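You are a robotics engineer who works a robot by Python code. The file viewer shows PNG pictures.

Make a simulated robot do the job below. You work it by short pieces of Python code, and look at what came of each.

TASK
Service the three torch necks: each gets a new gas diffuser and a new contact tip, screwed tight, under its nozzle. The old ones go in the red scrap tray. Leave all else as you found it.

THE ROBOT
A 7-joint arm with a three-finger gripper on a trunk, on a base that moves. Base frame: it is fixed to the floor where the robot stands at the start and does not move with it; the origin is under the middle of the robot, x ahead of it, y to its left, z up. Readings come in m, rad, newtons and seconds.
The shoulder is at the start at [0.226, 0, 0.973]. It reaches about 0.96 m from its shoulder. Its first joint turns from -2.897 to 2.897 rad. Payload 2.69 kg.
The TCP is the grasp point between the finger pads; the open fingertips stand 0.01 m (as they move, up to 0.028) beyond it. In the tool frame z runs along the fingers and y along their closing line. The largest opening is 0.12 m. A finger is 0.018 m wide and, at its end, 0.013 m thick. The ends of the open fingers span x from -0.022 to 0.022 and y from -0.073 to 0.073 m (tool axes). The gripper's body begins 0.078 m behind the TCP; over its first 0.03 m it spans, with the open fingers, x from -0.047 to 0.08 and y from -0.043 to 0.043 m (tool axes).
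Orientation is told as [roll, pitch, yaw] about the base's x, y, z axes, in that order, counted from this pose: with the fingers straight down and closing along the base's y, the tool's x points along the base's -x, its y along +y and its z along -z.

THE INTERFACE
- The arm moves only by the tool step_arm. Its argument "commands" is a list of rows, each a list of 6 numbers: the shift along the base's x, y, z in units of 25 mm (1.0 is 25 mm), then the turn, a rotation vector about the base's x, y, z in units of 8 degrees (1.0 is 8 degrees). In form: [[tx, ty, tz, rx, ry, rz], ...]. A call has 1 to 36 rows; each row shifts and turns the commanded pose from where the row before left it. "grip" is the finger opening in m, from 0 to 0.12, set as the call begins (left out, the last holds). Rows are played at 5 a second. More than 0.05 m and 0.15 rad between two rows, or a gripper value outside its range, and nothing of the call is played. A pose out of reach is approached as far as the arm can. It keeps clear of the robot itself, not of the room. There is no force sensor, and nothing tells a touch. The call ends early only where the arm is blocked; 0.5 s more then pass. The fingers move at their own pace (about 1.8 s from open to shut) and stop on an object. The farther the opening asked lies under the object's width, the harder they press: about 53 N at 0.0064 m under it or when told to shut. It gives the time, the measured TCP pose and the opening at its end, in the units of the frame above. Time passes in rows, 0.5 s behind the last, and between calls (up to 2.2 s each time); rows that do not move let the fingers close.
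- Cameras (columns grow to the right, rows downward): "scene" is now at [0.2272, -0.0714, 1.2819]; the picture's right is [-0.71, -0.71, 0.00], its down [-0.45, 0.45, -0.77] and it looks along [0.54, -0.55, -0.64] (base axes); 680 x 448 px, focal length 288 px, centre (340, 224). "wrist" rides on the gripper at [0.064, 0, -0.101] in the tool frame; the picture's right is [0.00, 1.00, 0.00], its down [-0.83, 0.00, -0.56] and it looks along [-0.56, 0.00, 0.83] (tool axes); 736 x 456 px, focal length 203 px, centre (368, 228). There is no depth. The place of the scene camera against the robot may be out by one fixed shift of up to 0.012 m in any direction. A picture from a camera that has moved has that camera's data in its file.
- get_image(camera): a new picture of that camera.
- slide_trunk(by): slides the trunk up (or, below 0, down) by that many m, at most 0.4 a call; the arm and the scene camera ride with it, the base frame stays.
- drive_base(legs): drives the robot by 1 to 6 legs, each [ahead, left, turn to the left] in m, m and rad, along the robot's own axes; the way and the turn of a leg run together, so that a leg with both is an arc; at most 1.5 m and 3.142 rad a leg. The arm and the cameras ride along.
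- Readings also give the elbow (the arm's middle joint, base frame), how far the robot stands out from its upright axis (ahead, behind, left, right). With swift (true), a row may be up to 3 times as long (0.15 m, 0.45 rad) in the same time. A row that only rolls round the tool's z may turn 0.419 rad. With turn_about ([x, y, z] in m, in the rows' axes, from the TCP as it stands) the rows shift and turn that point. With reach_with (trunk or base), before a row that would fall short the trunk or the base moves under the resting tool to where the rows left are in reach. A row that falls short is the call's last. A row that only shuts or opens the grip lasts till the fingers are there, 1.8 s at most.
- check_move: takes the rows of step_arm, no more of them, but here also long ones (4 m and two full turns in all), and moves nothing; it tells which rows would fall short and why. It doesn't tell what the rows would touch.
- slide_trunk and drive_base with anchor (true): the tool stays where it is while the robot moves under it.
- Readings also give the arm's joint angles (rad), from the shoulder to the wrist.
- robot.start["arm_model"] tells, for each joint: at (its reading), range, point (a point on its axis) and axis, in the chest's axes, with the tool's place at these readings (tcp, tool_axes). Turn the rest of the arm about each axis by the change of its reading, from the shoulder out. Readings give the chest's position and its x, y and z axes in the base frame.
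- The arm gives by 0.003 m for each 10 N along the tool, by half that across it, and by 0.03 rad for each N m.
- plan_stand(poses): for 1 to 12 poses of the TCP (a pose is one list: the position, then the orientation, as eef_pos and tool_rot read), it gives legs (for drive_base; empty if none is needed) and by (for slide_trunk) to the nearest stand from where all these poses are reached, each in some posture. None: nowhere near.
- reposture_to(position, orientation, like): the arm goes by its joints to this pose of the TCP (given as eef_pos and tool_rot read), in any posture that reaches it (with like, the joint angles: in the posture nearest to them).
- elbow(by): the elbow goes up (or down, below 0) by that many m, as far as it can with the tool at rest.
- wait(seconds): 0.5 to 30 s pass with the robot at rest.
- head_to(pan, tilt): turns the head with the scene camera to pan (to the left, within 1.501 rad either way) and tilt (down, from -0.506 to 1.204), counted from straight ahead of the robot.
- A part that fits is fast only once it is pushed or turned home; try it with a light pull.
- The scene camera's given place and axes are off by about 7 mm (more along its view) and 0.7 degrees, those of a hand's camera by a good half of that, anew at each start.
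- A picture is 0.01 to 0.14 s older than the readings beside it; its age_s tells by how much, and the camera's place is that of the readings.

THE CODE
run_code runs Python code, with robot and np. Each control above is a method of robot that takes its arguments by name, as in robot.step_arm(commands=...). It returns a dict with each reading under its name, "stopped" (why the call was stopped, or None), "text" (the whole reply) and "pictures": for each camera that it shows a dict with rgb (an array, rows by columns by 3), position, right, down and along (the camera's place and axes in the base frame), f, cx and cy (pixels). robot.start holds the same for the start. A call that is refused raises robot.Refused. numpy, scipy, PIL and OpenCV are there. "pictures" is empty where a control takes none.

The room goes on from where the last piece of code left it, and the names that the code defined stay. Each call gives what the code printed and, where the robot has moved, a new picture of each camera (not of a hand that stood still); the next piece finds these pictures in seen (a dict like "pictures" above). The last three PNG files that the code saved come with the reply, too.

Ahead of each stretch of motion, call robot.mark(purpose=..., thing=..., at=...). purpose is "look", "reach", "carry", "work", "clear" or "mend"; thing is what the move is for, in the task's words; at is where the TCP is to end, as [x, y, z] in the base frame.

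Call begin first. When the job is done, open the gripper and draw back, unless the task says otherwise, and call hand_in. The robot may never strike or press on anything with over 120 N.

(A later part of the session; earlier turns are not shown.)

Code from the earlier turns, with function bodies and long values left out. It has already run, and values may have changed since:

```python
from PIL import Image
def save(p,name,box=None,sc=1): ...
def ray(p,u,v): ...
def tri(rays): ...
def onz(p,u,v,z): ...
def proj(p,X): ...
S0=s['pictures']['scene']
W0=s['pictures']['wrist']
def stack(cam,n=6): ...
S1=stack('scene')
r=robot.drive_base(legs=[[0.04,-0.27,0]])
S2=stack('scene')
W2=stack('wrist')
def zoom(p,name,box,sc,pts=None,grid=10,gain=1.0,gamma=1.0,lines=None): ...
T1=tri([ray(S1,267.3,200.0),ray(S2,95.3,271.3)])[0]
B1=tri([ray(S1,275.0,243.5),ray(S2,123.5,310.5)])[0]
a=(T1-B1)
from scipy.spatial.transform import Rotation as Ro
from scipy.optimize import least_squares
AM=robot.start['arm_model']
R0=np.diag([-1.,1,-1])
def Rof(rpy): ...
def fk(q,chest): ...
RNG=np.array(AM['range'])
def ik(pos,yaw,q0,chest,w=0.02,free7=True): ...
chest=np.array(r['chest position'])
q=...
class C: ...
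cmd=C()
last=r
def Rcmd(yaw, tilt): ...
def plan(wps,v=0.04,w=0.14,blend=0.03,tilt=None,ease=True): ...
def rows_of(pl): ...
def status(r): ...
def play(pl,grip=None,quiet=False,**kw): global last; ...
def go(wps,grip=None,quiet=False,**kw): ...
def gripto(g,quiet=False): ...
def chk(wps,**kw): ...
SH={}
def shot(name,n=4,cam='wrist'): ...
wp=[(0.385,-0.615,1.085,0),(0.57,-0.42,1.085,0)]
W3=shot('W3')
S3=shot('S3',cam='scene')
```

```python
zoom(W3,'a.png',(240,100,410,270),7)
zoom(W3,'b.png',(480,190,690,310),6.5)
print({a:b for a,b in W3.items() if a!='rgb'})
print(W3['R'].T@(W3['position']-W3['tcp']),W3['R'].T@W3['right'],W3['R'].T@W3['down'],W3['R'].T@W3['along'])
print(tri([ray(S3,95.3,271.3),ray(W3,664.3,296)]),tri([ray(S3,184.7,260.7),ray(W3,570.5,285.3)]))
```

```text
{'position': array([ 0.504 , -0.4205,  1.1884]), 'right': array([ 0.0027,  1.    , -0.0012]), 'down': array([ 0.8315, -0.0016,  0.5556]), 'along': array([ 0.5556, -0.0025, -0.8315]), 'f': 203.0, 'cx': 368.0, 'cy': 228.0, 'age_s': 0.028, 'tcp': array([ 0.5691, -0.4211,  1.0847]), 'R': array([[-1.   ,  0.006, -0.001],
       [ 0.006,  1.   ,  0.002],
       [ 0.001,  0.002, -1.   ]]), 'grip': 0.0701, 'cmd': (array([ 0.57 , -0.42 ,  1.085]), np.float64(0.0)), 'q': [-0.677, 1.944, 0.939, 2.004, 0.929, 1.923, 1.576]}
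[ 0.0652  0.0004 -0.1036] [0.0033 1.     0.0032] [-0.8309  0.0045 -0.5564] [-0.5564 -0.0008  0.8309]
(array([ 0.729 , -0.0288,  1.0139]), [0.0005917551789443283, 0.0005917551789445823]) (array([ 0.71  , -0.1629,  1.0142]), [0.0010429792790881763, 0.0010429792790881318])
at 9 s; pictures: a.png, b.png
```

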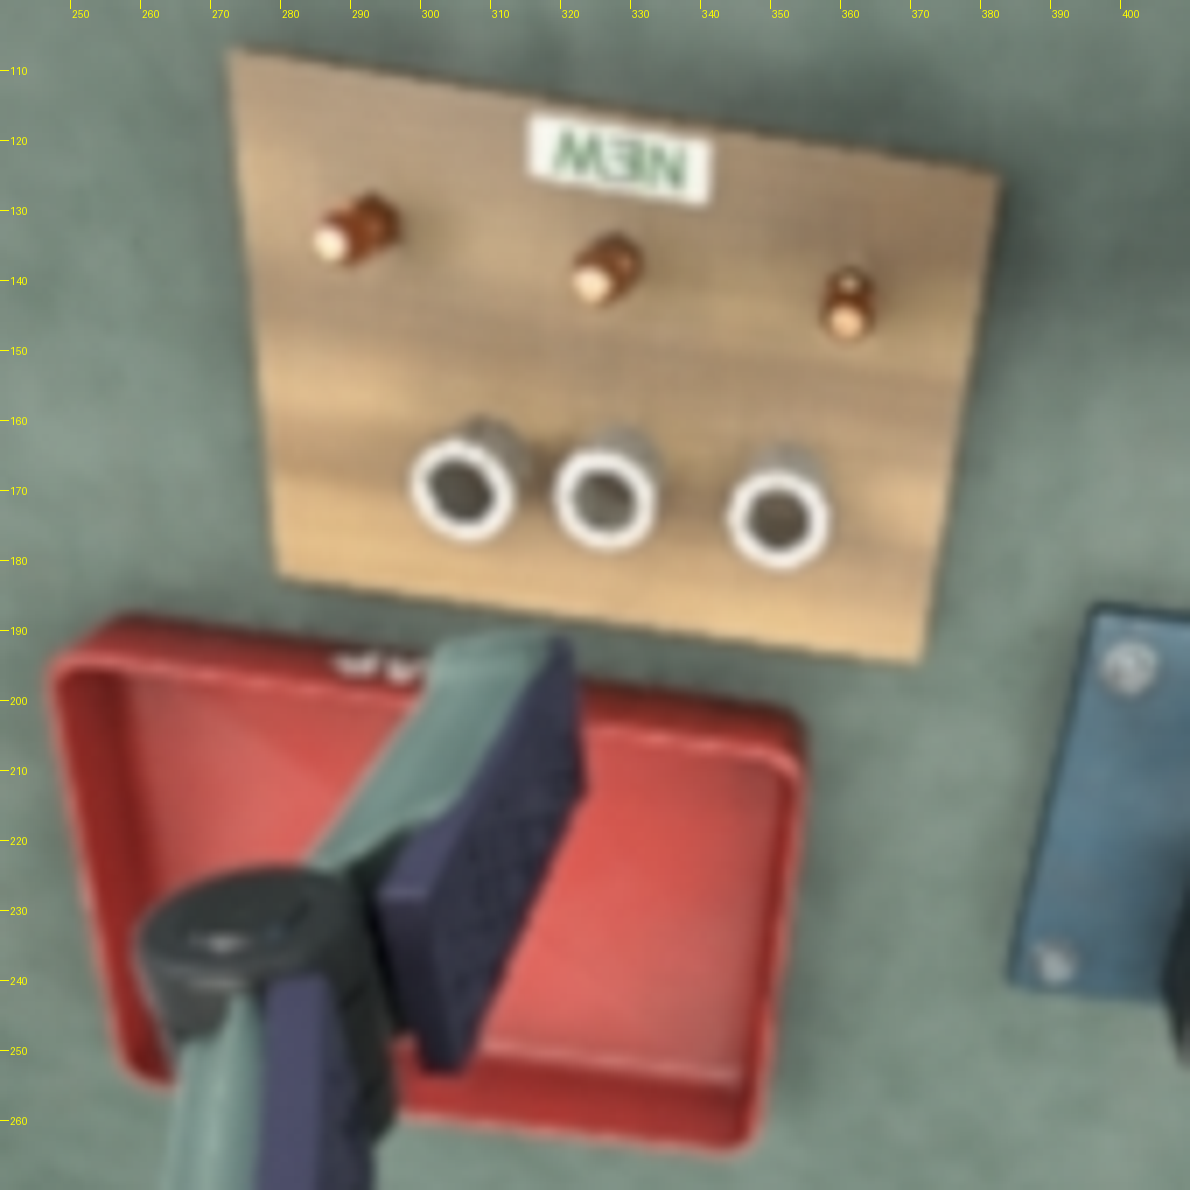

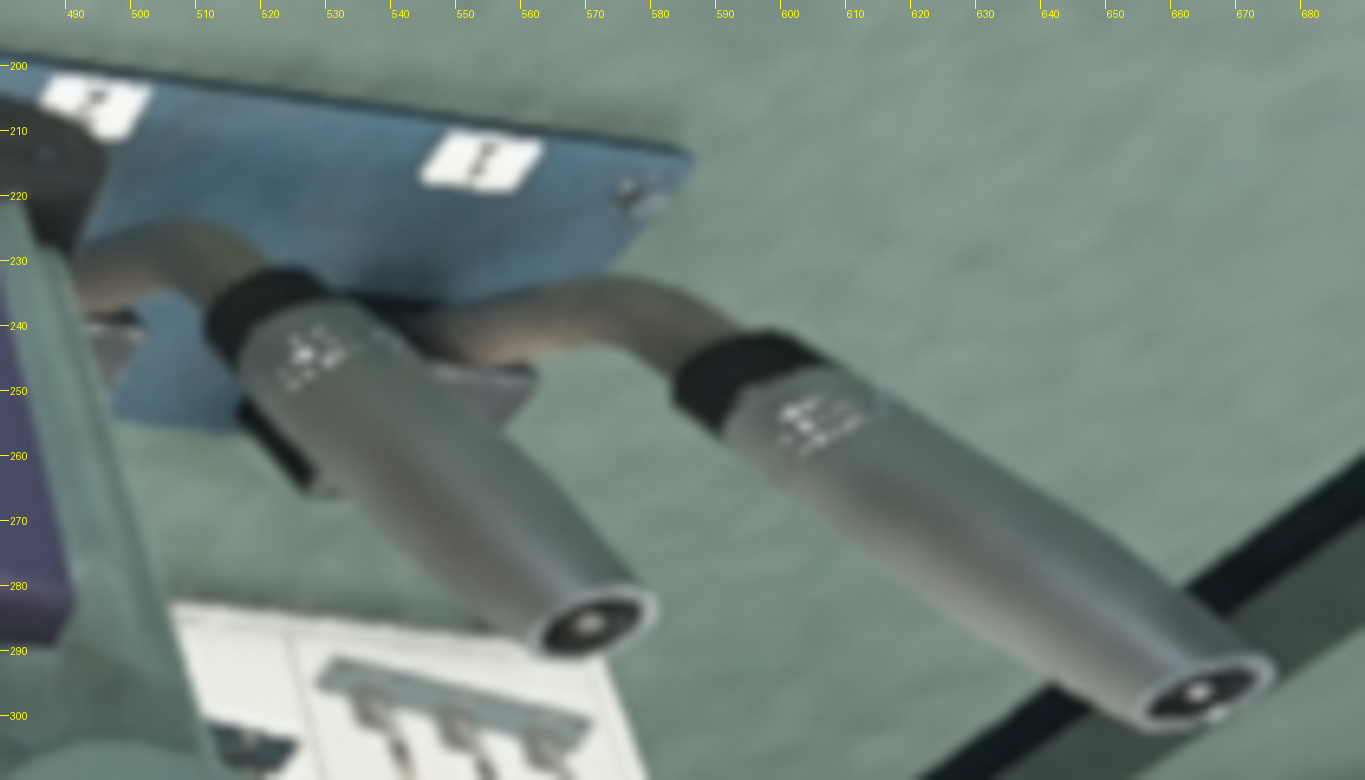

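```python
print(onz(S3,267.7,250.3,1.014))
go([(0.66,-0.32,1.08,0),(0.69,-0.295,1.06,0)],grip=0.06)
W4=shot('W4')
print(W4['R'].T@(W4['position']-W4['tcp']),W4['R'].T@W4['right'],W4['R'].T@W4['down'],W4['R'].T@W4['along'])
zoom(W4,'a.png',(270,90,470,250),6)
zoom(W4,'b.png',(100,0,736,330),2.2,grid=20)
```

```text
[ 0.6973 -0.297   1.014 ]
t 10.7 pos [ 0.6866 -0.295   1.0595] err mm [-3.4  0.  -0.5] yaw 0.000 roterr [ 0.     0.001 -0.006] grip 0.0601 
   q [-0.942, 1.927, 1.117, 1.805, 1.091, 1.897, 2.117] elb [0.4898, -0.0224, 1.163] chz 1.0235 
[ 0.0625 -0.0005 -0.1031] [0.0049 1.     0.0008] [-0.8322  0.0045 -0.5544] [-0.5544  0.0021  0.8322]
at 11 s; pictures: scene, wrist, a.png, b.png
```

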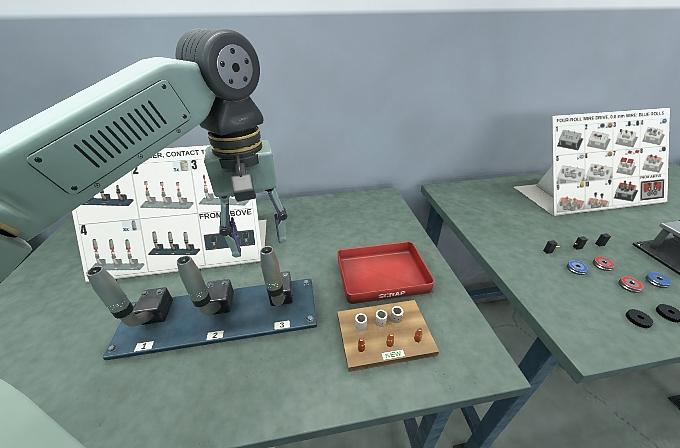

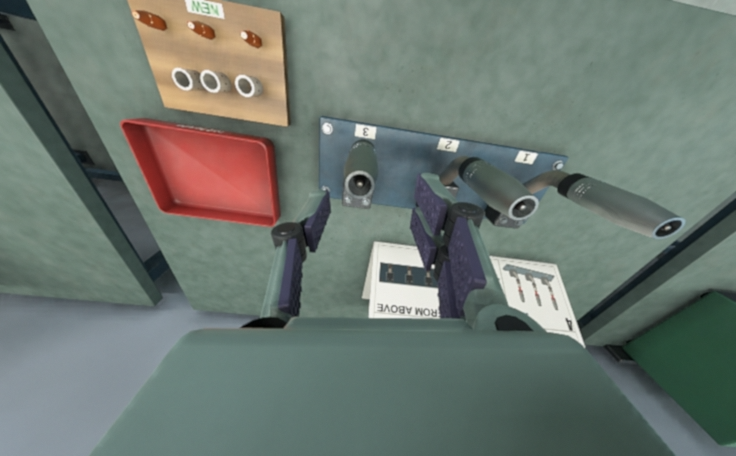

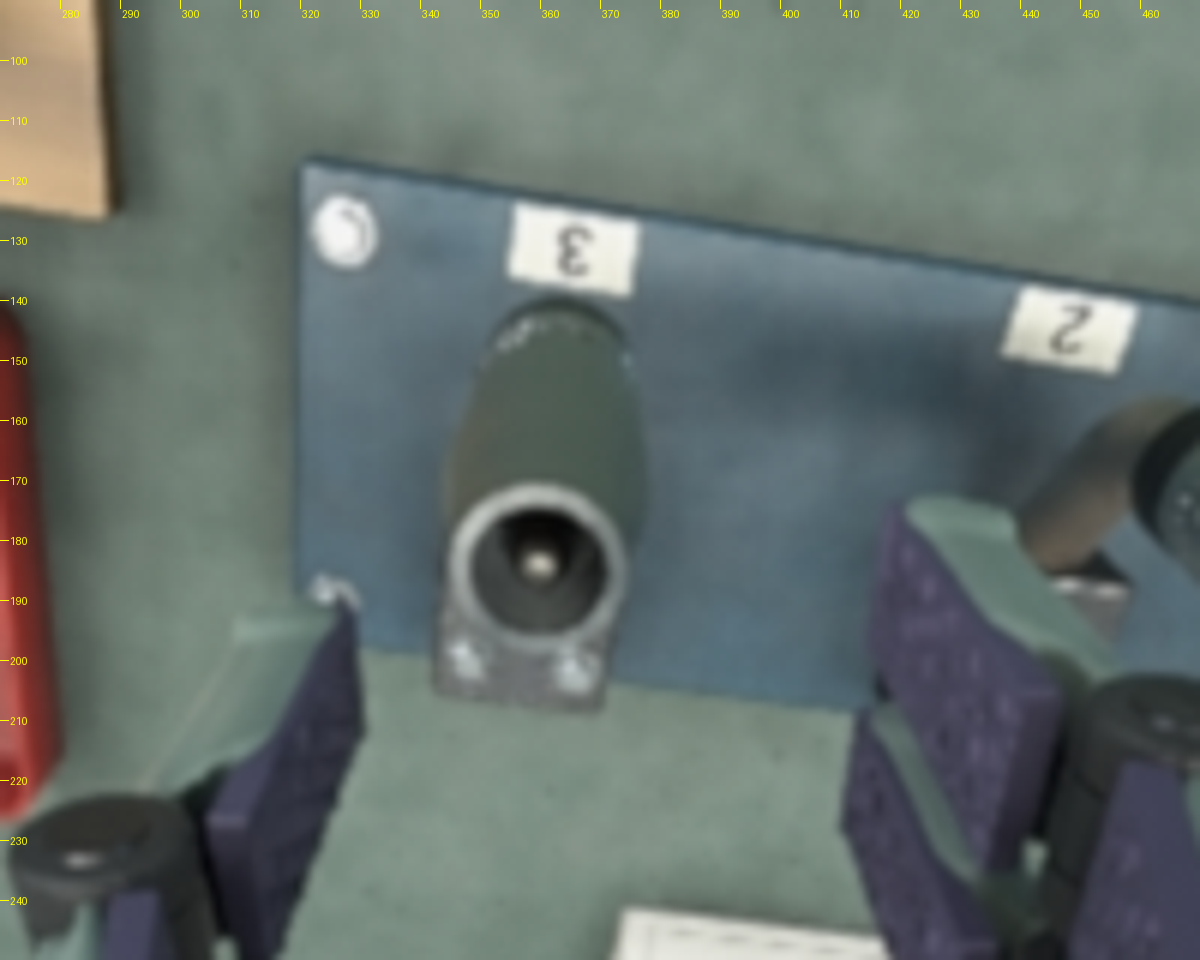

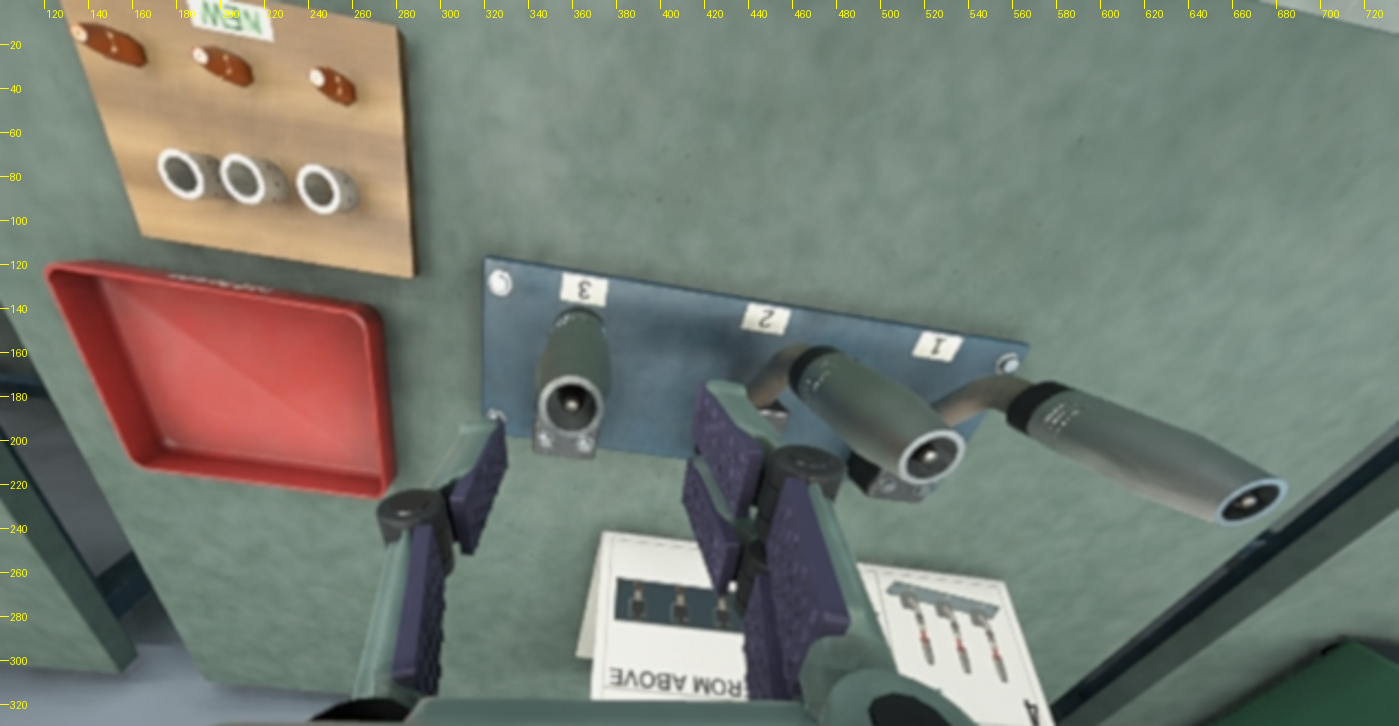

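```python
g=robot.get_image(camera='wrist');print(g['text']);print(g['pictures']['wrist']['position'],W4['position'])
g=robot.get_image(camera='wrist');print(g['text']);print(g['pictures']['wrist']['position'])
zoom(W4,'a.png',(110,0,300,135),7)
zoom(W4,'b.png',(430,130,700,250),5)
```

```text
taken
[ 0.6242 -0.2951  1.1627] [ 0.6242 -0.2951  1.1627]
taken
[ 0.6242 -0.2951  1.1627]
at 11 s; pictures: a.png, b.png
```

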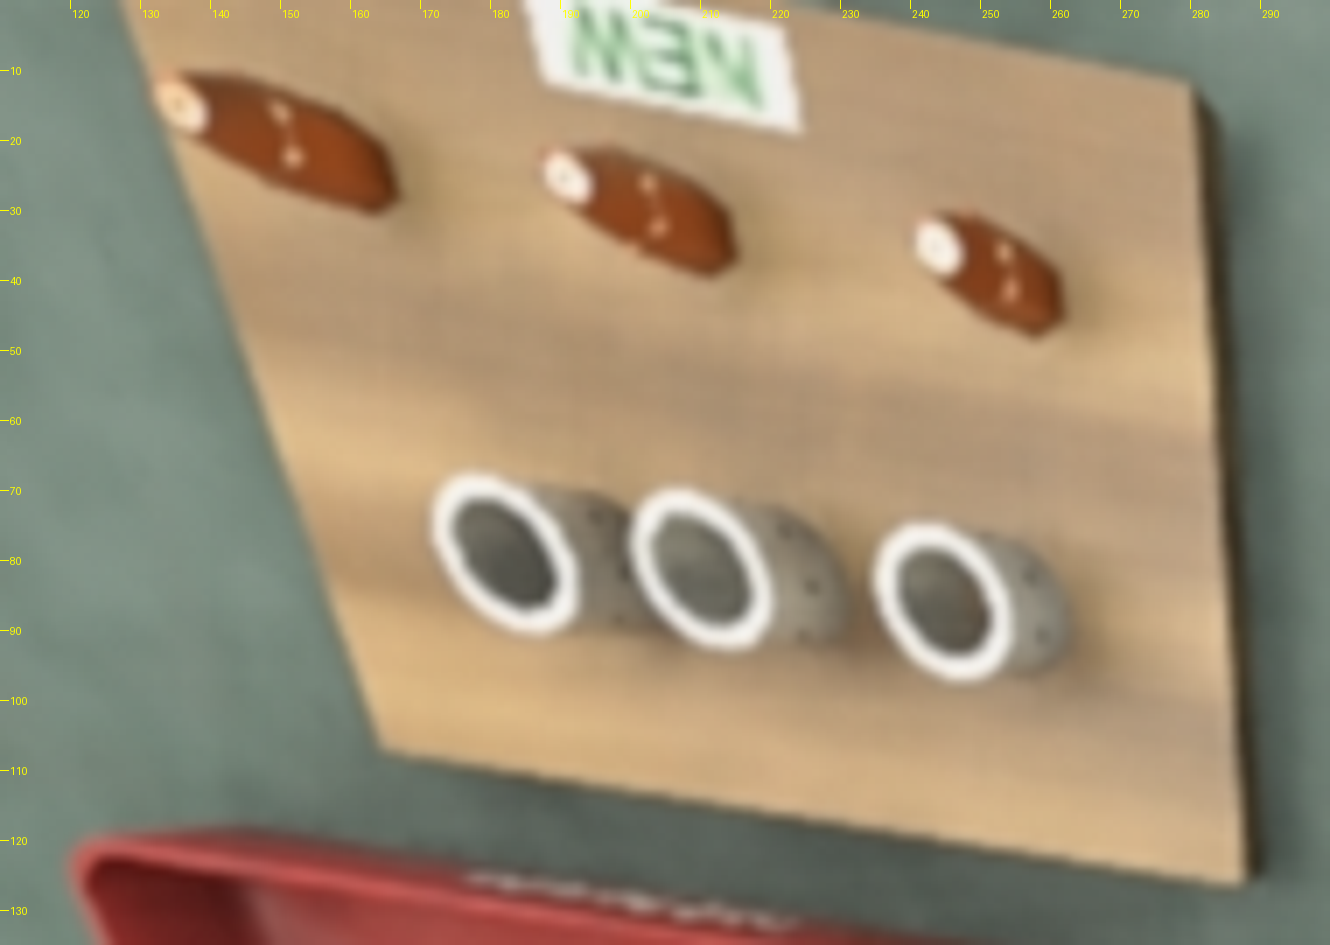

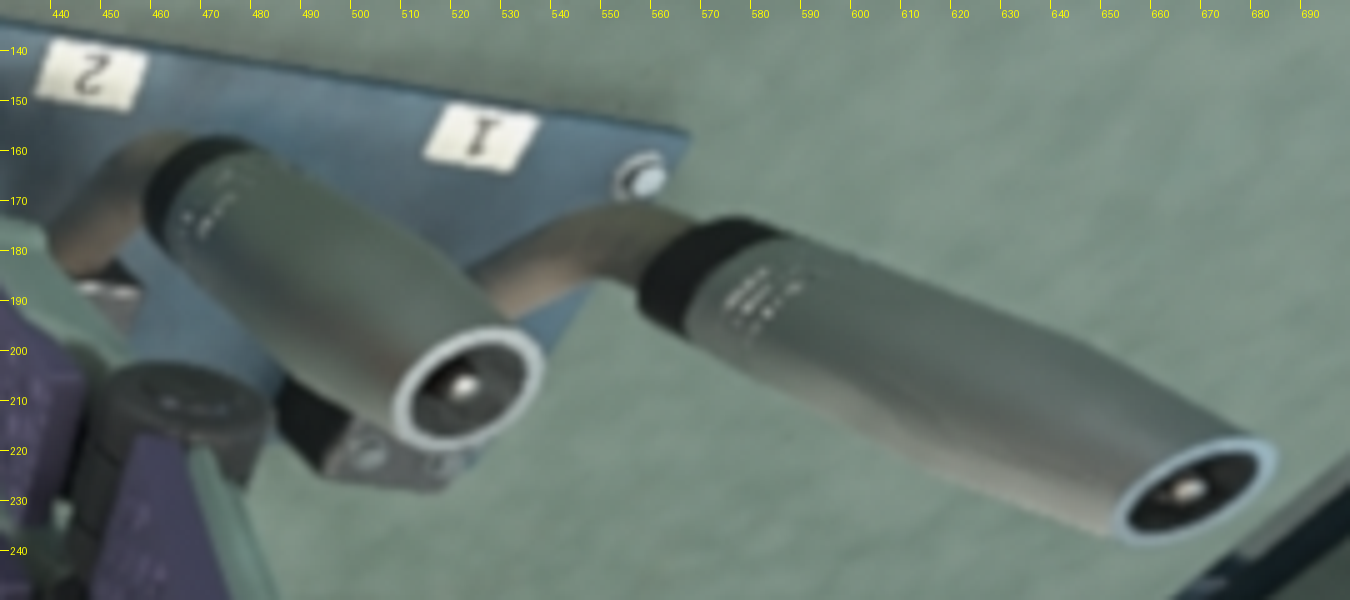

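```python
SH['W2']=W2;SH['S2']=S2
OBS={
'W3':dict(bFR=(272.4,106.9),bFL=(383.3,125.1),bBL=(371.7,194.9),bBR=(279.6,182.1),tC=(287.3,134.7),tB=(324.6,140.6),tA=(360.9,145.7),dC=(306,170),dB=(326.4,171.3),dA=(351.1,174.1),scr=(401.3,195.4),NEW=(328.5,122.6),l1=(553.9,214.9),n2=(570.9,285.7),n1=(665.1,296.6)),
'W4':dict(bFL=(280.4,12),bBL=(288,126.6),bBR=(164.1,107),tC=(135.7,15),tB=(191,25.3),tA=(244.1,35.3),dC=(182.1,79),dB=(210.1,81.3),dA=(244.7,86),l2=(448.25,144.9),l1=(526,157.45),n2=(523.6,207.6),n1=(668.8,228),l3=(365.7,131.5),scr=(327.3,128.5),n3=(359.7,184.3)),
'S3':dict(bBL=(337.6,312.4),bBR=(414.5,300.2),bFR=(439.1,352.2),bFL=(348.2,368.5),dA=(361.1,318.4),dB=(381.5,314.4),dC=(397.5,311.1),tA=(361.6,340),tB=(391.1,335.5),tC=(419.5,330.2),NEW=(393.3,354.9),l3=(282.2,325.3),scr=(310,318.9),n3=(267.1,250.5)),
'S2':dict(n3=(267.7,250.3),l1=(144.2,346.6),l2=(215.3,335.3),n1=(95.3,271.3),n2=(184.7,260.7)),
'W2':dict(l1=(623,312),l2=(571.5,306.3),NEW=(448,257.5),dC=(423,292.3),dB=(440.5,293.3),dA=(461.3,294.8),bFR=(402.8,247),bBR=(389.8,292.3),bBL=(467.8,299.8),scr=(493,299.3))}
def camM(p):
    M=np.array([p['right'],p['down'],p['along']]).T
    U,_,Vt=np.linalg.svd(M);return U@Vt
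def corr(p,e,e2=None):
    M=camM(p);pos=np.array(p['position'])+M@e[:3];M=M@Ro.from_rotvec(e[3:6]).as_matrix()
    if e2 is not None: pos=pos+e2[:3];M=Ro.from_rotvec(e2[3:]).as_matrix()@M
    q=dict(p);q.update(position=pos,right=M[:,0],down=M[:,1],along=M[:,2]);return q
EW=np.zeros(6);ES=np.zeros(6)
def BA(show=True,sp=0.0004,sr=0.002):
    global EW,ES,PT,EP
    names=sorted({k for o in OBS.values() for k in o});names=[n for n in names if sum(n in o for o in OBS.values())>1]
    ims=list(OBS)
    X0=np.array([tri([ray(SH[i],*OBS[i][n]) for i in ims if n in OBS[i]])[0] for n in names])
    def f(x,det=False):
        ew,es=x[:6],x[6:12];ep=x[12:12+6*len(ims)].reshape(-1,6);X=x[12+6*len(ims):].reshape(-1,3);res=[];D={}
        for j,i in enumerate(ims):
            p=corr(SH[i],ew if i[0]=='W' else es,ep[j])
            for n,uv in OBS[i].items():
                if n in names: e=proj(p,X[names.index(n)])-uv;res+=list(e/0.35);D[i,n]=e
        res+=list(ew/np.r_[[.0025]*3,[.005]*3])+list(es/np.r_[[.006]*3,[.009]*3])+list((ep/np.r_[[sp]*3,[sr]*3]).ravel())
        return D if det else np.array(res)
    sol=least_squares(f,np.r_[EW,ES,np.zeros(6*len(ims)),X0.ravel()],loss='soft_l1',f_scale=2,x_scale='jac')
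    x=sol.x;EW,ES=x[:6],x[6:12];EP=dict(zip(ims,x[12:12+6*len(ims)].reshape(-1,6)));PT=dict(zip(names,x[12+6*len(ims):].reshape(-1,3)))
    sd=np.sqrt(np.diag(np.linalg.inv(sol.jac.T@sol.jac)))
    D=f(x,True)
    print('EW',EW,'sd',sd[:6]);print('ES',ES,'rms',np.sqrt(np.mean([e@e/2 for e in D.values()])))
    print({k:e.round(1) for k,e in D.items() if np.abs(e).max()>0.8})
    if show:
        for k,n in enumerate(names): print(n,PT[n],(sd[12+6*len(ims)+3*k:][:3]*1000).round(1))
        for i in ims: print(i,EP[i])
BA()
```

```text
EW [ 0.0007  0.0003 -0.0009  0.001  -0.0013 -0.0093] sd [0.0024 0.0024 0.0024 0.0037 0.0034 0.0028]
ES [ 0.0036  0.0025  0.0059 -0.0061  0.0019  0.0104] rms 0.15484014515283778
{}
NEW [ 0.5431 -0.4849  0.8315] [2.8 2.7 2.7]
bBL [ 0.6657 -0.4149  0.831 ] [2.8 2.8 2.8]
bBR [ 0.642  -0.5854  0.8314] [2.8 2.8 2.8]
bFL [ 0.5461 -0.3985  0.8294] [2.8 2.7 2.7]
bFR [ 0.5227 -0.5697  0.8277] [2.8 2.7 2.7]
dA [ 0.6175 -0.4502  0.8561] [2.7 2.7 2.7]
dB [ 0.6131 -0.4914  0.8565] [2.7 2.7 2.7]
dC [ 0.611  -0.5253  0.856 ] [2.7 2.7 2.7]
l1 [ 0.709  -0.0416  0.8264] [3.  3.3 3.4]
l2 [ 0.6908 -0.1709  0.8267] [2.9 2.9 3.1]
l3 [ 0.6724 -0.3     0.827 ] [2.9 2.8 3.3]
n1 [ 0.7168 -0.0427  1.0201] [2.8 3.2 2.8]
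n2 [ 0.6989 -0.1716  1.0197] [2.6 2.7 2.7]
n3 [ 0.6796 -0.3011  1.0223] [2.6 2.5 2.8]
scr [ 0.6684 -0.3574  0.8278] [2.8 2.8 2.8]
tA [ 0.5716 -0.4331  0.8609] [2.7 2.7 2.7]
tB [ 0.564  -0.4879  0.861 ] [2.7 2.7 2.7]
tC [ 0.5565 -0.5425  0.8618] [2.7 2.7 2.8]
W3 [-0.0001 -0.0001  0.0001 -0.0007  0.0004  0.0016]
W4 [ 0.0001  0.0001 -0.     -0.     -0.0008 -0.0004]
S3 [-0.     -0.0001 -0.      0.0003  0.0002  0.0001]
S2 [ 0.      0.     -0.      0.0001 -0.     -0.0004]
W2 [-0.      0.0001 -0.0001 -0.0001  0.0006 -0.0003]
at 11 s; pictures: none, as the robot has not moved
```

```python
def two(p,name,b1,b2,sc,**k):
    a=zoom(p,None,b1,sc,**k);b=zoom(p,None,b2,sc,**k)
    im=Image.new('RGB',(a.width+b.width+10,max(a.height,b.height)));im.paste(a,(0,0));im.paste(b,(a.width+10,0));im.save(name)
two(W2,'a.png',(220,175,300,305),(445,175,535,305),8,gamma=0.7)
two(W3,'b.png',(280,165,340,285),(405,165,475,285),8,gamma=0.7)
two(W4,'c.png',(290,165,350,285),(400,165,470,285),8,gamma=0.7)
```

```text
at 11 s; pictures: a.png, b.png, c.png
```

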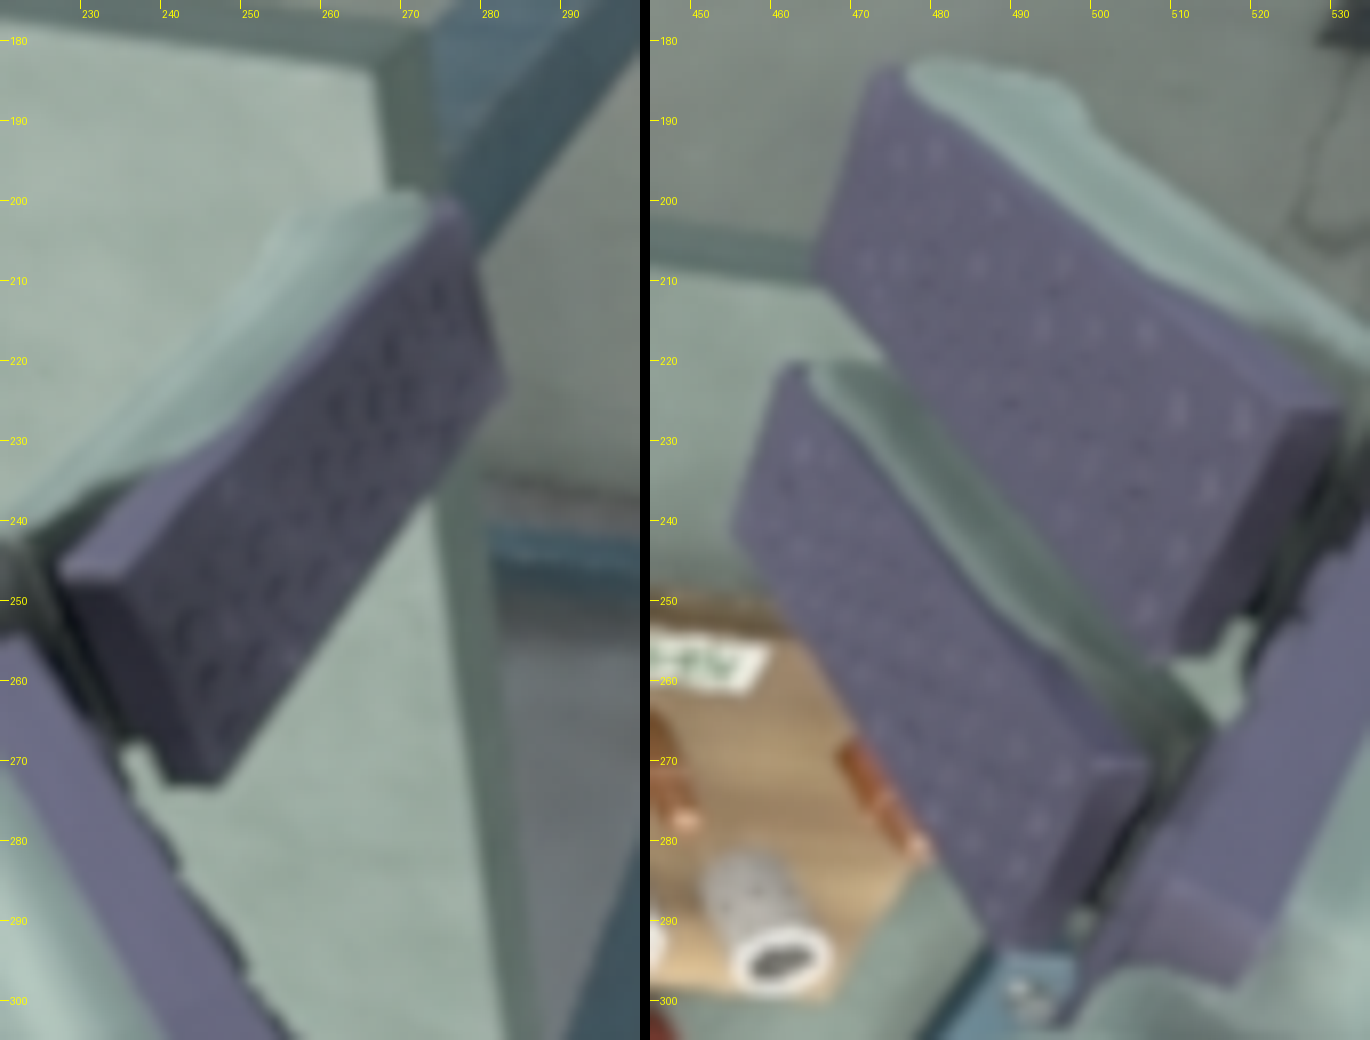

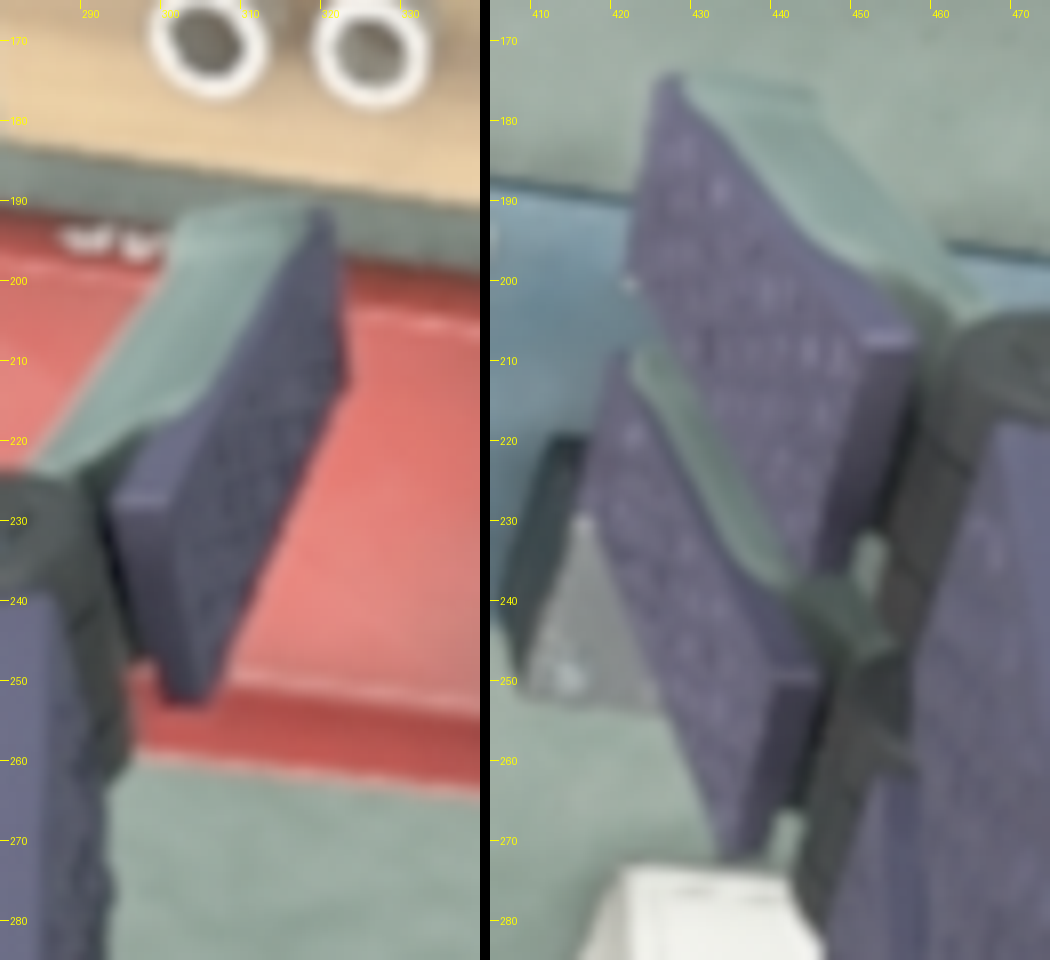

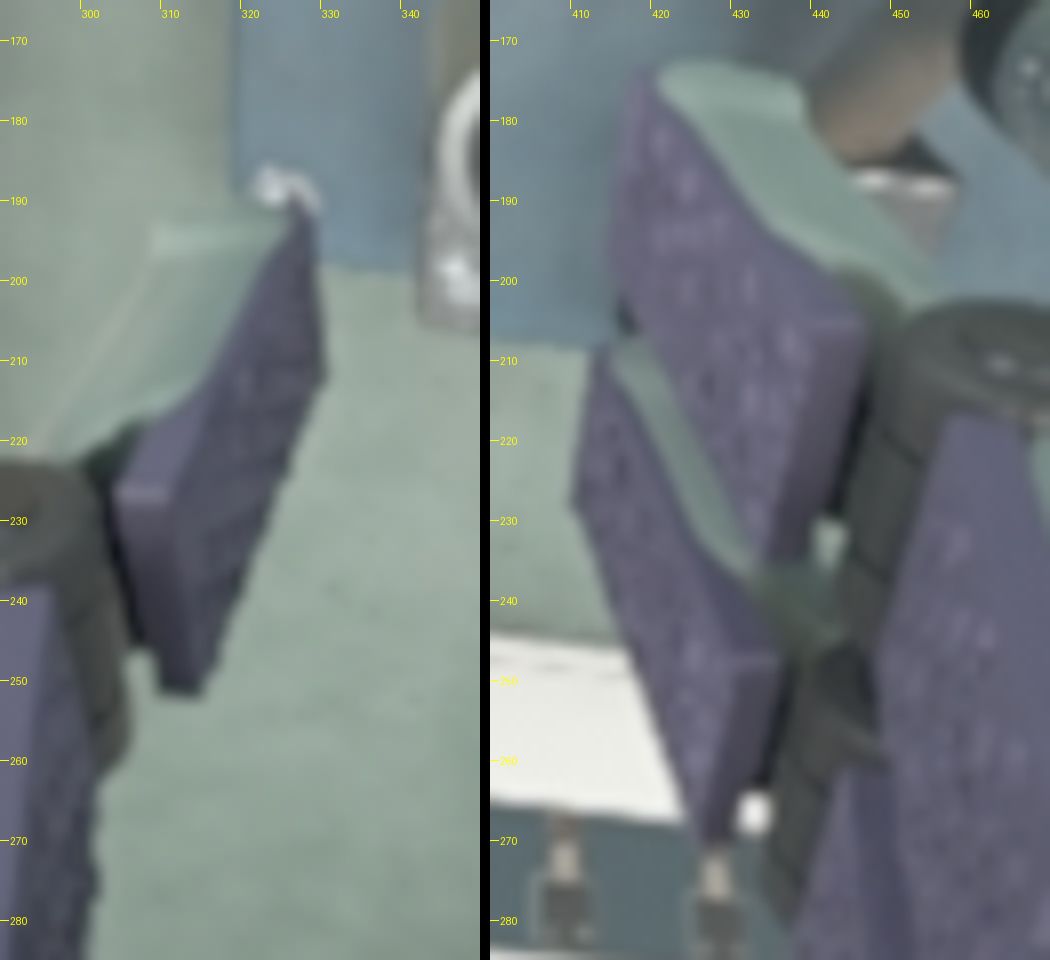

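```python
FO=[(0.1197,'s',1,0,(277.9,200)),(0.1197,'s',-1,0,(283.9,223.5)),(0.1197,'s',1,1,(235.6,247.3)),(0.1197,'s',-1,1,(247.8,273.4)),
(0.1197,'a',1,0,(472.8,183.3)),(0.1197,'a',-1,0,(465.1,209)),(0.1197,'a',1,1,(524.1,226.5)),(0.1197,'a',-1,1,(509.8,257.5)),
(0.1197,'b',1,0,(461.1,220.5)),(0.1197,'b',-1,0,(454.9,241.9)),(0.1197,'b',1,1,(500.9,270.6)),(0.1197,'b',-1,1,(489.1,293.8)),
(0.0701,'s',1,0,(321.5,191)),(0.0701,'s',-1,0,(323.9,213.1)),(0.0701,'s',1,1,(300.6,227.9)),(0.0701,'s',-1,1,(306,253.8)),
(0.0701,'a',1,0,(426,174.3)),(0.0701,'a',-1,0,(422,199.4)),(0.0701,'a',1,1,(451.6,207.5)),(0.0701,'b',1,0,(420.3,209)),(0.0701,'b',1,1,(440.6,249.8)),
(0.0601,'s',-1,0,(331,212.3)),(0.0601,'s',1,1,(310.8,226.6)),(0.0601,'s',-1,1,(315.4,252.1)),(0.0601,'a',1,0,(417.6,173.5)),(0.0601,'a',1,1,(440.9,205.4)),(0.0601,'b',1,0,(413,208.1)),(0.0601,'b',-1,0,(410,228.1)),(0.0601,'b',1,1,(430.6,247.5))]
an=np.arctan2(0.5555,0.8315)
TC0=dict(position=np.array([0.064,0,-0.101]),right=np.array([0,1.,0]),down=np.array([-np.cos(an),0,-np.sin(an)]),along=np.array([-np.sin(an),0,np.cos(an)]),f=203.,cx=368.,cy=228.)
def ff(x,det=False):
    p=corr(TC0,x[:6]);hw,c,L=x[6:9];zt={0.1197:x[9],0.0701:x[10],0.0601:x[11]};res=[]
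    for w,fg,sx,root,uv in FO:
        X=[{'s':0,'a':c,'b':-c}[fg]+sx*hw,(w/2+x[12])*(-1 if fg=='s' else 1),zt[w]-L*root]
        res+=list((proj(p,X)-uv)/0.4)
    if det: return np.array(res).reshape(-1,2)*0.4
    return np.r_[res,x[:3]/0.003,x[3:6]/0.007,(x[9]-0.010)/0.0005,x[12]/0.0003,(c+hw-0.022)/0.0005]
sol=least_squares(ff,[0]*6+[0.009,0.013,0.04,0.01,0.02,0.022,0],x_scale='jac')
print(sol.x,'\n',np.sqrt(np.diag(np.linalg.inv(sol.jac.T@sol.jac))));print(np.abs(ff(sol.x,True)).max(),ff(sol.x,True).std())
TC=corr(TC0,sol.x[:6]);print(TC)
for nm in('W3','W4'):
    p=SH[nm];Rc=Rof([0,0,p['cmd'][1]]);print(Rc.T@(p['position']-p['cmd'][0]),Ro.from_matrix(camM(TC0).T@Rc.T@camM(p)).as_rotvec())
```

```text
[-0.0035  0.0047 -0.0074  0.0241  0.0066 -0.0141  0.0086  0.0129  0.0488
  0.0102  0.0258  0.0274  0.0014] 
 [0.0003 0.0004 0.0006 0.0022 0.0021 0.0009 0.0001 0.0001 0.0003 0.0005
 0.0005 0.0005 0.0002]
1.632693458512449 0.6941810023015179
{'position': array([ 0.0642, -0.0035, -0.1098]), 'right': array([0.0154, 0.9999, 0.0021]), 'down': array([-0.8445,  0.0141, -0.5353]), 'along': array([-0.5353,  0.0064,  0.8446]), 'f': 203.0, 'cx': 368.0, 'cy': 228.0}
[ 0.066  -0.0005 -0.1034] [-0.0001 -0.0025  0.0016]
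[ 0.0658 -0.0001 -0.1027] [ 0.0023 -0.0012  0.0005]
at 11 s; pictures: none, as the robot has not moved
```

```python
def ff(x,det=False):
    p=corr(TC0,x[:6]);hw,c,L=x[6:9];zt={0.1197:x[9],0.0701:x[10],0.0601:x[11]};res=[]
    for w,fg,sx,root,uv in FO:
        X=[{'s':0,'a':c,'b':-c}[fg]+sx*hw,(w/2+x[12]+x[13]*root+x[14]*root*(w>0.1))*(-1 if fg=='s' else 1),zt[w]-L*root]
        res+=list((proj(p,X)-uv)/0.4)
    if det: return np.array(res).reshape(-1,2)*0.4
    return np.r_[res,x[:3]/0.003,x[3:6]/0.007,(x[9]-0.010)/0.0005,x[12]/0.001,(c+hw-0.022)/0.0005]
sol=least_squares(ff,[0]*6+[0.009,0.013,0.04,0.01,0.02,0.022,0,0,0],x_scale='jac')
print(sol.x,'\n',np.sqrt(np.diag(np.linalg.inv(sol.jac.T@sol.jac))));print(np.abs(ff(sol.x,True)).max(),ff(sol.x,True).std())
TC=corr(TC0,sol.x[:6]);print(TC)
print(ff(sol.x,True).round(1).tolist())
```

```text
[-0.0028  0.0006 -0.0067 -0.0023  0.0013 -0.013   0.0087  0.0131  0.0463
  0.0102  0.0256  0.0272  0.0006  0.0017  0.0002] 
 [0.0003 0.0006 0.0008 0.0038 0.0022 0.0009 0.0001 0.0001 0.0004 0.0005
 0.0005 0.0006 0.0002 0.0001 0.0002]
1.5474463955292777 0.4004152247219648
{'position': array([ 0.0673, -0.0028, -0.1069]), 'right': array([0.0115, 0.9999, 0.0061]), 'down': array([-0.8302,  0.013 , -0.5574]), 'along': array([-0.5574,  0.0014,  0.8302]), 'f': 203.0, 'cx': 368.0, 'cy': 228.0}
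[[0.1, 0.8], [0.1, 0.2], [-0.4, -0.8], [-0.2, 0.5], [0.2, 0.5], [-0.1, 0.2], [0.8, -0.7], [-1.5, -0.2], [0.3, 0.1], [0.1, -0.8], [0.2, 0.2], [-0.3, 0.2], [0.0, 0.4], [0.3, -0.1], [-0.1, 0.2], [-0.1, 0.1], [0.1, 0.3], [-0.1, -1.0], [0.4, -0.1], [-0.3, 0.2], [-0.1, -0.2], [0.2, -0.2], [0.2, -0.0], [0.1, 0.1], [0.5, 0.2], [-0.3, 0.3], [-0.1, -0.0], [-0.1, -0.6], [0.1, 0.2]]
at 11 s; pictures: none, as the robot has not moved
```

```python
def tool_xy(uv,zt):
    return onz(TC,*uv,zt)
def cam_at(pos,yaw,tilt=(0,0)):
    R=Rcmd(yaw,tilt);q=dict(TC);q.update(position=pos+R@TC['position'],right=R@TC['right'],down=R@TC['down'],along=R@TC['along']);return q
c3=cam_at(*W3['cmd']);c4=cam_at(*W4['cmd'])
for n in('n1','n2','l1','scr','tA','dA'): print(n,tri([ray(c3,*OBS['W3'][n]),ray(c4,*OBS['W4'][n])]))
for z in(1.017,1.02,1.023): print(onz(c4,359.7,184.3,z))
robot.mark(purpose="reach",thing="nozzle of neck 3",at=[0.679,-0.304,0.975])
go([(0.679,-0.304,1.045,0),(0.679,-0.304,0.975,0)],v=0.02)
W5=shot('W5');print(W5['position'])
zoom(W5,'a.png',(270,140,470,330),6)
```

```text
n1 (array([ 0.7151, -0.0434,  1.0234]), [0.00046222609863079655, 0.0004622260986308482])
n2 (array([ 0.6973, -0.1738,  1.0234]), [0.0006175772782719542, 0.0006175772782719141])
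l1 (array([ 0.7073, -0.0441,  0.8309]), [0.0006189983092077502, 0.0006189983092077774])
scr (array([ 0.6684, -0.3596,  0.8322]), [0.0009194139617872976, 0.0009194139617873212])
tA (array([ 0.5721, -0.4356,  0.8646]), [0.001060568420011133, 0.0010605684200110516])
dA (array([ 0.6181, -0.4523,  0.8602]), [0.0007967331673316198, 0.0007967331673316418])
[ 0.6826 -0.3045  1.017 ]
[ 0.6814 -0.3044  1.02  ]
[ 0.6802 -0.3043  1.023 ]
t 12.5 pos [ 0.6784 -0.3057  0.9753] err mm [-0.6 -1.7  0.3] yaw 0.000 roterr [ 0.002 -0.    -0.006] grip 0.0601 
   q [-0.962, 1.82, 1.223, 1.979, 1.196, 1.777, 2.04] elb [0.4932, -0.0078, 1.1265] chz 1.0235 
[ 0.6141 -0.3069  1.0785]
at 12 s; pictures: scene, wrist, a.png
```

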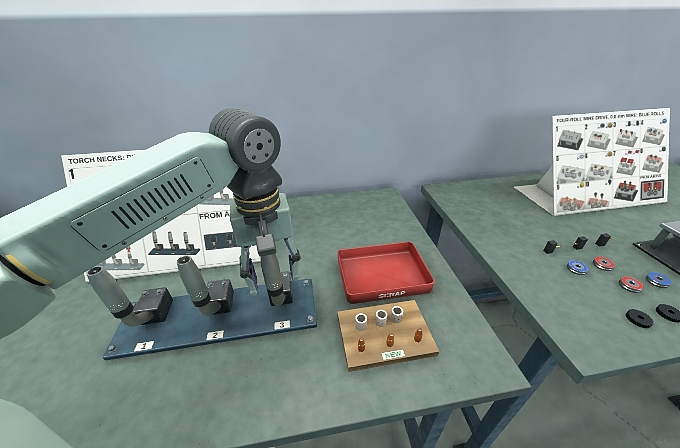

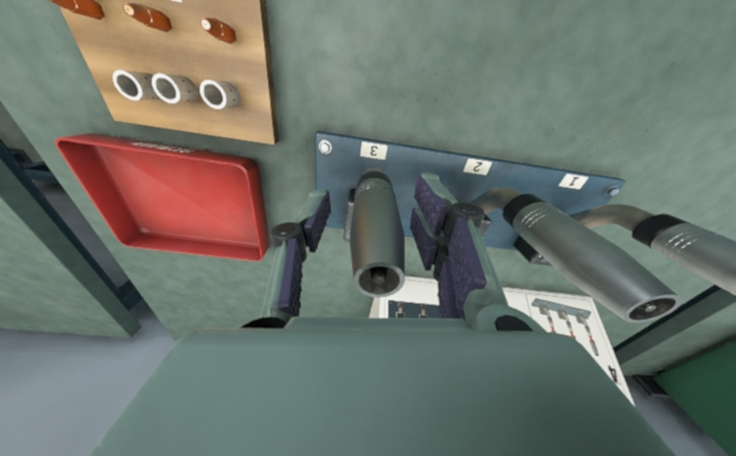

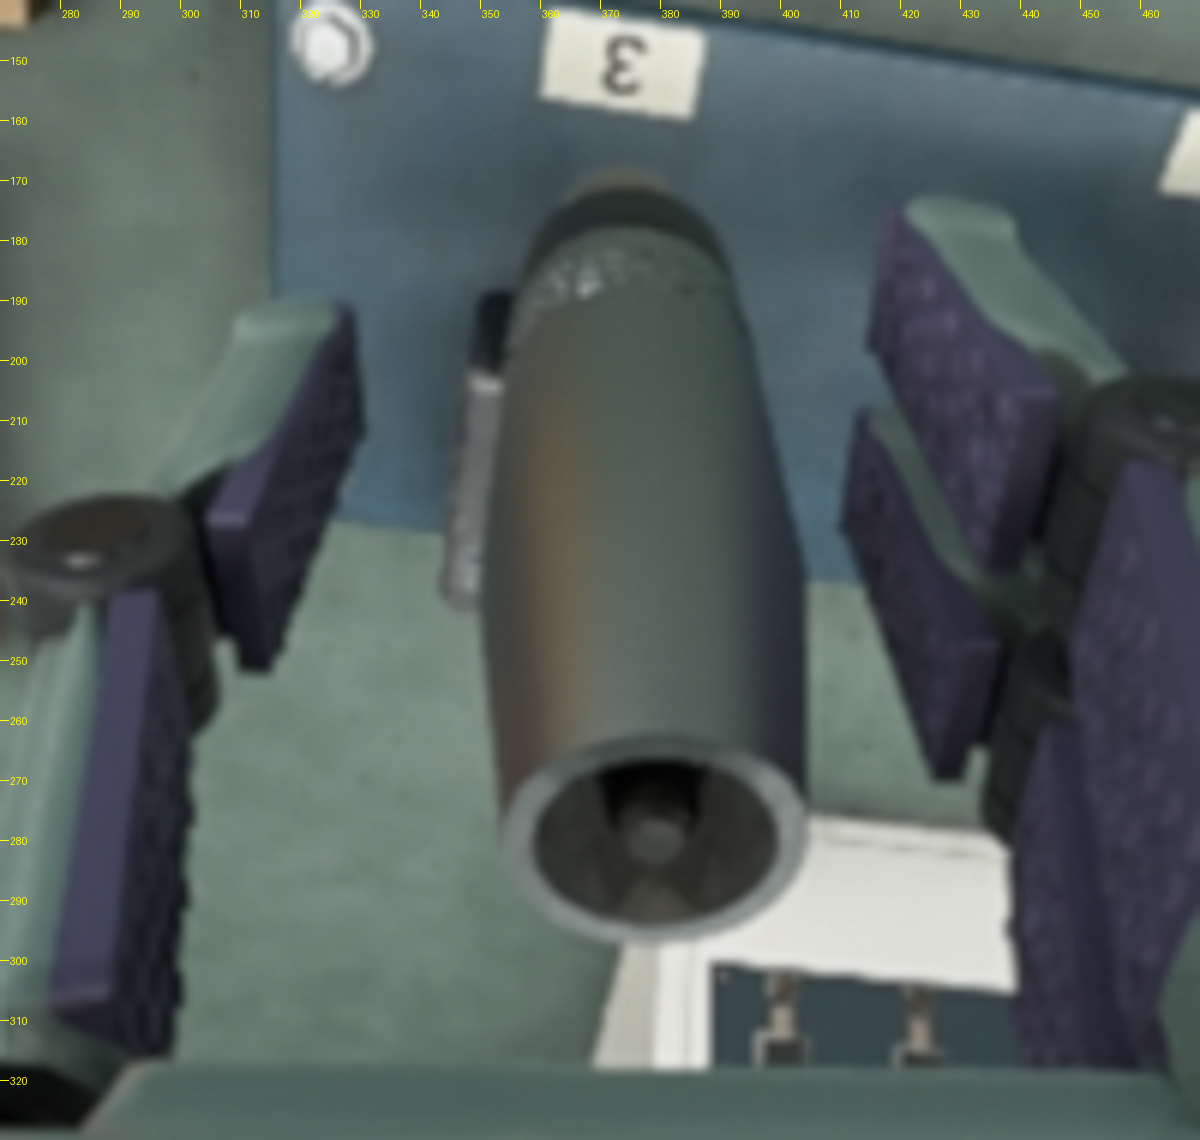

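```python
from scipy.ndimage import map_coordinates,gaussian_filter
def projN(p,X):
    d=np.asarray(X)-np.array(p['position']);z=d@np.array(p['along'])
    return np.stack([p['cx']+p['f']*(d@np.array(p['right']))/z,p['cy']+p['f']*(d@np.array(p['down']))/z],-1)
def circ(c,r,th): return np.stack([c[0]+r*np.cos(th),c[1]+r*np.sin(th),c[2]+0*th],-1)
def samp(img,uv):
    return np.stack([map_coordinates(img[...,k],[uv[...,1]-.5,uv[...,0]-.5],order=3,mode='nearest',prefilter=True) for k in range(3)],-1)
def edges(img,uv,nrm,rng=2.0,sign=0,thr=4):
    x0,y0=np.floor(uv.min(0)-rng-6).astype(int).clip(0);x1,y1=np.ceil(uv.max(0)+rng+6).astype(int)
    sub=np.asarray(img,float)[y0:y1,x0:x1]
    s=np.arange(-rng,rng+.01,0.1)
    P=samp(sub,uv[:,None,:]+nrm[:,None,:]*s[None,:,None]-[x0,y0])
    G=np.gradient(P,0.1,axis=1)
    g=np.linalg.norm(G,axis=2)/np.sqrt(3) if sign==0 else sign*G.mean(2)
    k=g.argmax(1);ok=(k>0)&(k<len(s)-1)&(g.max(1)>thr)
    return uv+nrm*s[k][:,None],ok
def circ_edges(cam,img,c,r,th,**k):
    uv=projN(cam,circ(c,r,th));t=projN(cam,circ(c,r,th+1e-3))-uv;n=np.stack([t[:,1],-t[:,0]],-1);n/=np.linalg.norm(n,axis=1)[:,None]
    n*=np.sign(((projN(cam,circ(c,r*1.01,th))-uv)*n).sum(1))[:,None]
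    e,ok=edges(img,uv,n,**k);return e[ok],n[ok],th[ok]
def fit_rings(cam,img,c,radii,signs,free='xyr',th=None,it=4,rng=2.0,show=None):
    """fit concentric level circles; free: 'xyr' (z fixed) or 'xyz' (radii fixed)"""
    c=np.array(c,float);radii=np.array(radii,float)
    th=np.linspace(0,2*np.pi,72,endpoint=False) if th is None else th
    for i in range(it):
        E=[circ_edges(cam,img,c,r,th,rng=rng if i<2 else min(rng,1.2),sign=sg) for r,sg in zip(radii,signs)]
        def un(x): return (np.r_[x[:2],c[2]],x[2:]) if free=='xyr' else (x[:3],radii+x[3]*np.array(signs))
        def f(x):
            cc,rr=un(x)
            return np.concatenate([((projN(cam,circ(cc,r,t))-e)*n).sum(1) for r,(e,n,t) in zip(rr,E)]+([[x[3]/0.0003]] if free!='xyr' else []))
        so=least_squares(f,np.r_[c[:2],radii] if free=='xyr' else np.r_[c,0],loss='soft_l1',f_scale=0.2,x_scale=0.001)
        cc,rr=un(so.x);c=cc
        if free=='xyr': radii=rr
    return c,rr,float(np.median(np.abs(so.fun))),[len(e[0]) for e in E]
for z in(-0.043,-0.046,-0.049): print('W5',fit_rings(TC,W5['rgb'],onz(TC,379,279,z),[0.0112,0.009],[0,1],rng=3))
for z in(0.042,0.039,0.036): print('W4',fit_rings(TC,W4['rgb'],onz(TC,359.7,184.3,z),[0.0112,0.009],[-1,1]))
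print(W4['position'],W5['position'],W4['tcp'],W5['tcp'])
```

```text
W5 (array([-0.005 ,  0.0028, -0.043 ]), array([0.0118, 0.0094]), 0.1055412754341643, [66, 72])
W5 (array([-0.0016,  0.0025, -0.046 ]), array([0.0112, 0.0089]), 0.10780981233822055, [66, 72])
W5 (array([ 0.0018,  0.0022, -0.049 ]), array([0.0107, 0.0085]), 0.10642922396107615, [66, 72])
W4 (array([ 0.0069, -0.0095,  0.042 ]), array([0.0114, 0.0088]), 0.10149821704294737, [71, 72])
W4 (array([ 0.0081, -0.0093,  0.039 ]), array([0.0112, 0.0086]), 0.10070229955722508, [71, 72])
W4 (array([ 0.0093, -0.0092,  0.036 ]), array([0.011 , 0.0085]), 0.10165777024799219, [71, 72])
[ 0.6242 -0.2951  1.1627] [ 0.6141 -0.3069  1.0785] [ 0.6866 -0.295   1.0595] [ 0.6784 -0.3057  0.9753]
at 12 s; pictures: none, as the robot has not moved
```

```python
def hold(n): return [(cmd.p.copy(),cmd.yaw,cmd.tilt.copy())]*n
p=cmd.p+[0.0015,0.002,0]
play([(p,0,cmd.tilt)]*4,grip=0.0)
W6=shot('W6');print(W6['position'],fit_rings(TC,W6['rgb'],[0,0,-0.046],[0.0112,0.0089],[0,1],free='xyz',rng=3))
robot.mark(purpose="work",thing="nozzle of neck 3",at=[0.6805,-0.302,0.987])
go([(p[0],p[1],0.987,0)],v=0.004)
W7=shot('W7');print(W7['position'],fit_rings(TC,W7['rgb'],[0,0,-0.046],[0.0112,0.0089],[0,1],free='xyz',rng=3))
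a=zoom(W6,None,(320,150,430,320),6);b=zoom(W7,None,(320,150,430,320),6)
def side(ims,name):
    im=Image.new('RGB',(sum(a.width+6 for a in ims),max(a.height for a in ims)));x=0
    for a in ims: im.paste(a,(x,0));x+=a.width+6
    im.save(name)
side([a,b],'a.png')
```

```text
t 13.3 pos [ 0.6802 -0.304   0.9749] err mm [-0.3 -2.  -0.1] yaw 0.000 roterr [-0.001  0.     0.   ] grip 0.0291 
   q [-0.965, 1.819, 1.223, 1.976, 1.197, 1.777, 2.044] elb [0.4936, -0.0079, 1.1249] chz 1.0235 
[ 0.6161 -0.3053  1.0787] (array([ 0.0003,  0.0003, -0.0462]), array([0.0112, 0.0089]), 0.10974226282510471, [66, 72])
t 14.6 pos [ 0.6802 -0.3044  0.9851] err mm [-0.3 -2.4 -1.9] yaw 0.000 roterr [-0.002 -0.002 -0.002] grip 0.0291 
   q [-0.963, 1.829, 1.206, 1.963, 1.183, 1.789, 2.046] elb [0.4888, -0.0053, 1.1295] chz 1.0235 
[ 0.6162 -0.3039  1.0873] (array([ 0.0006,  0.0003, -0.0464]), array([0.0112, 0.0089]), 0.10528031683882938, [68, 72])
at 15 s; pictures: scene, wrist, a.png
```

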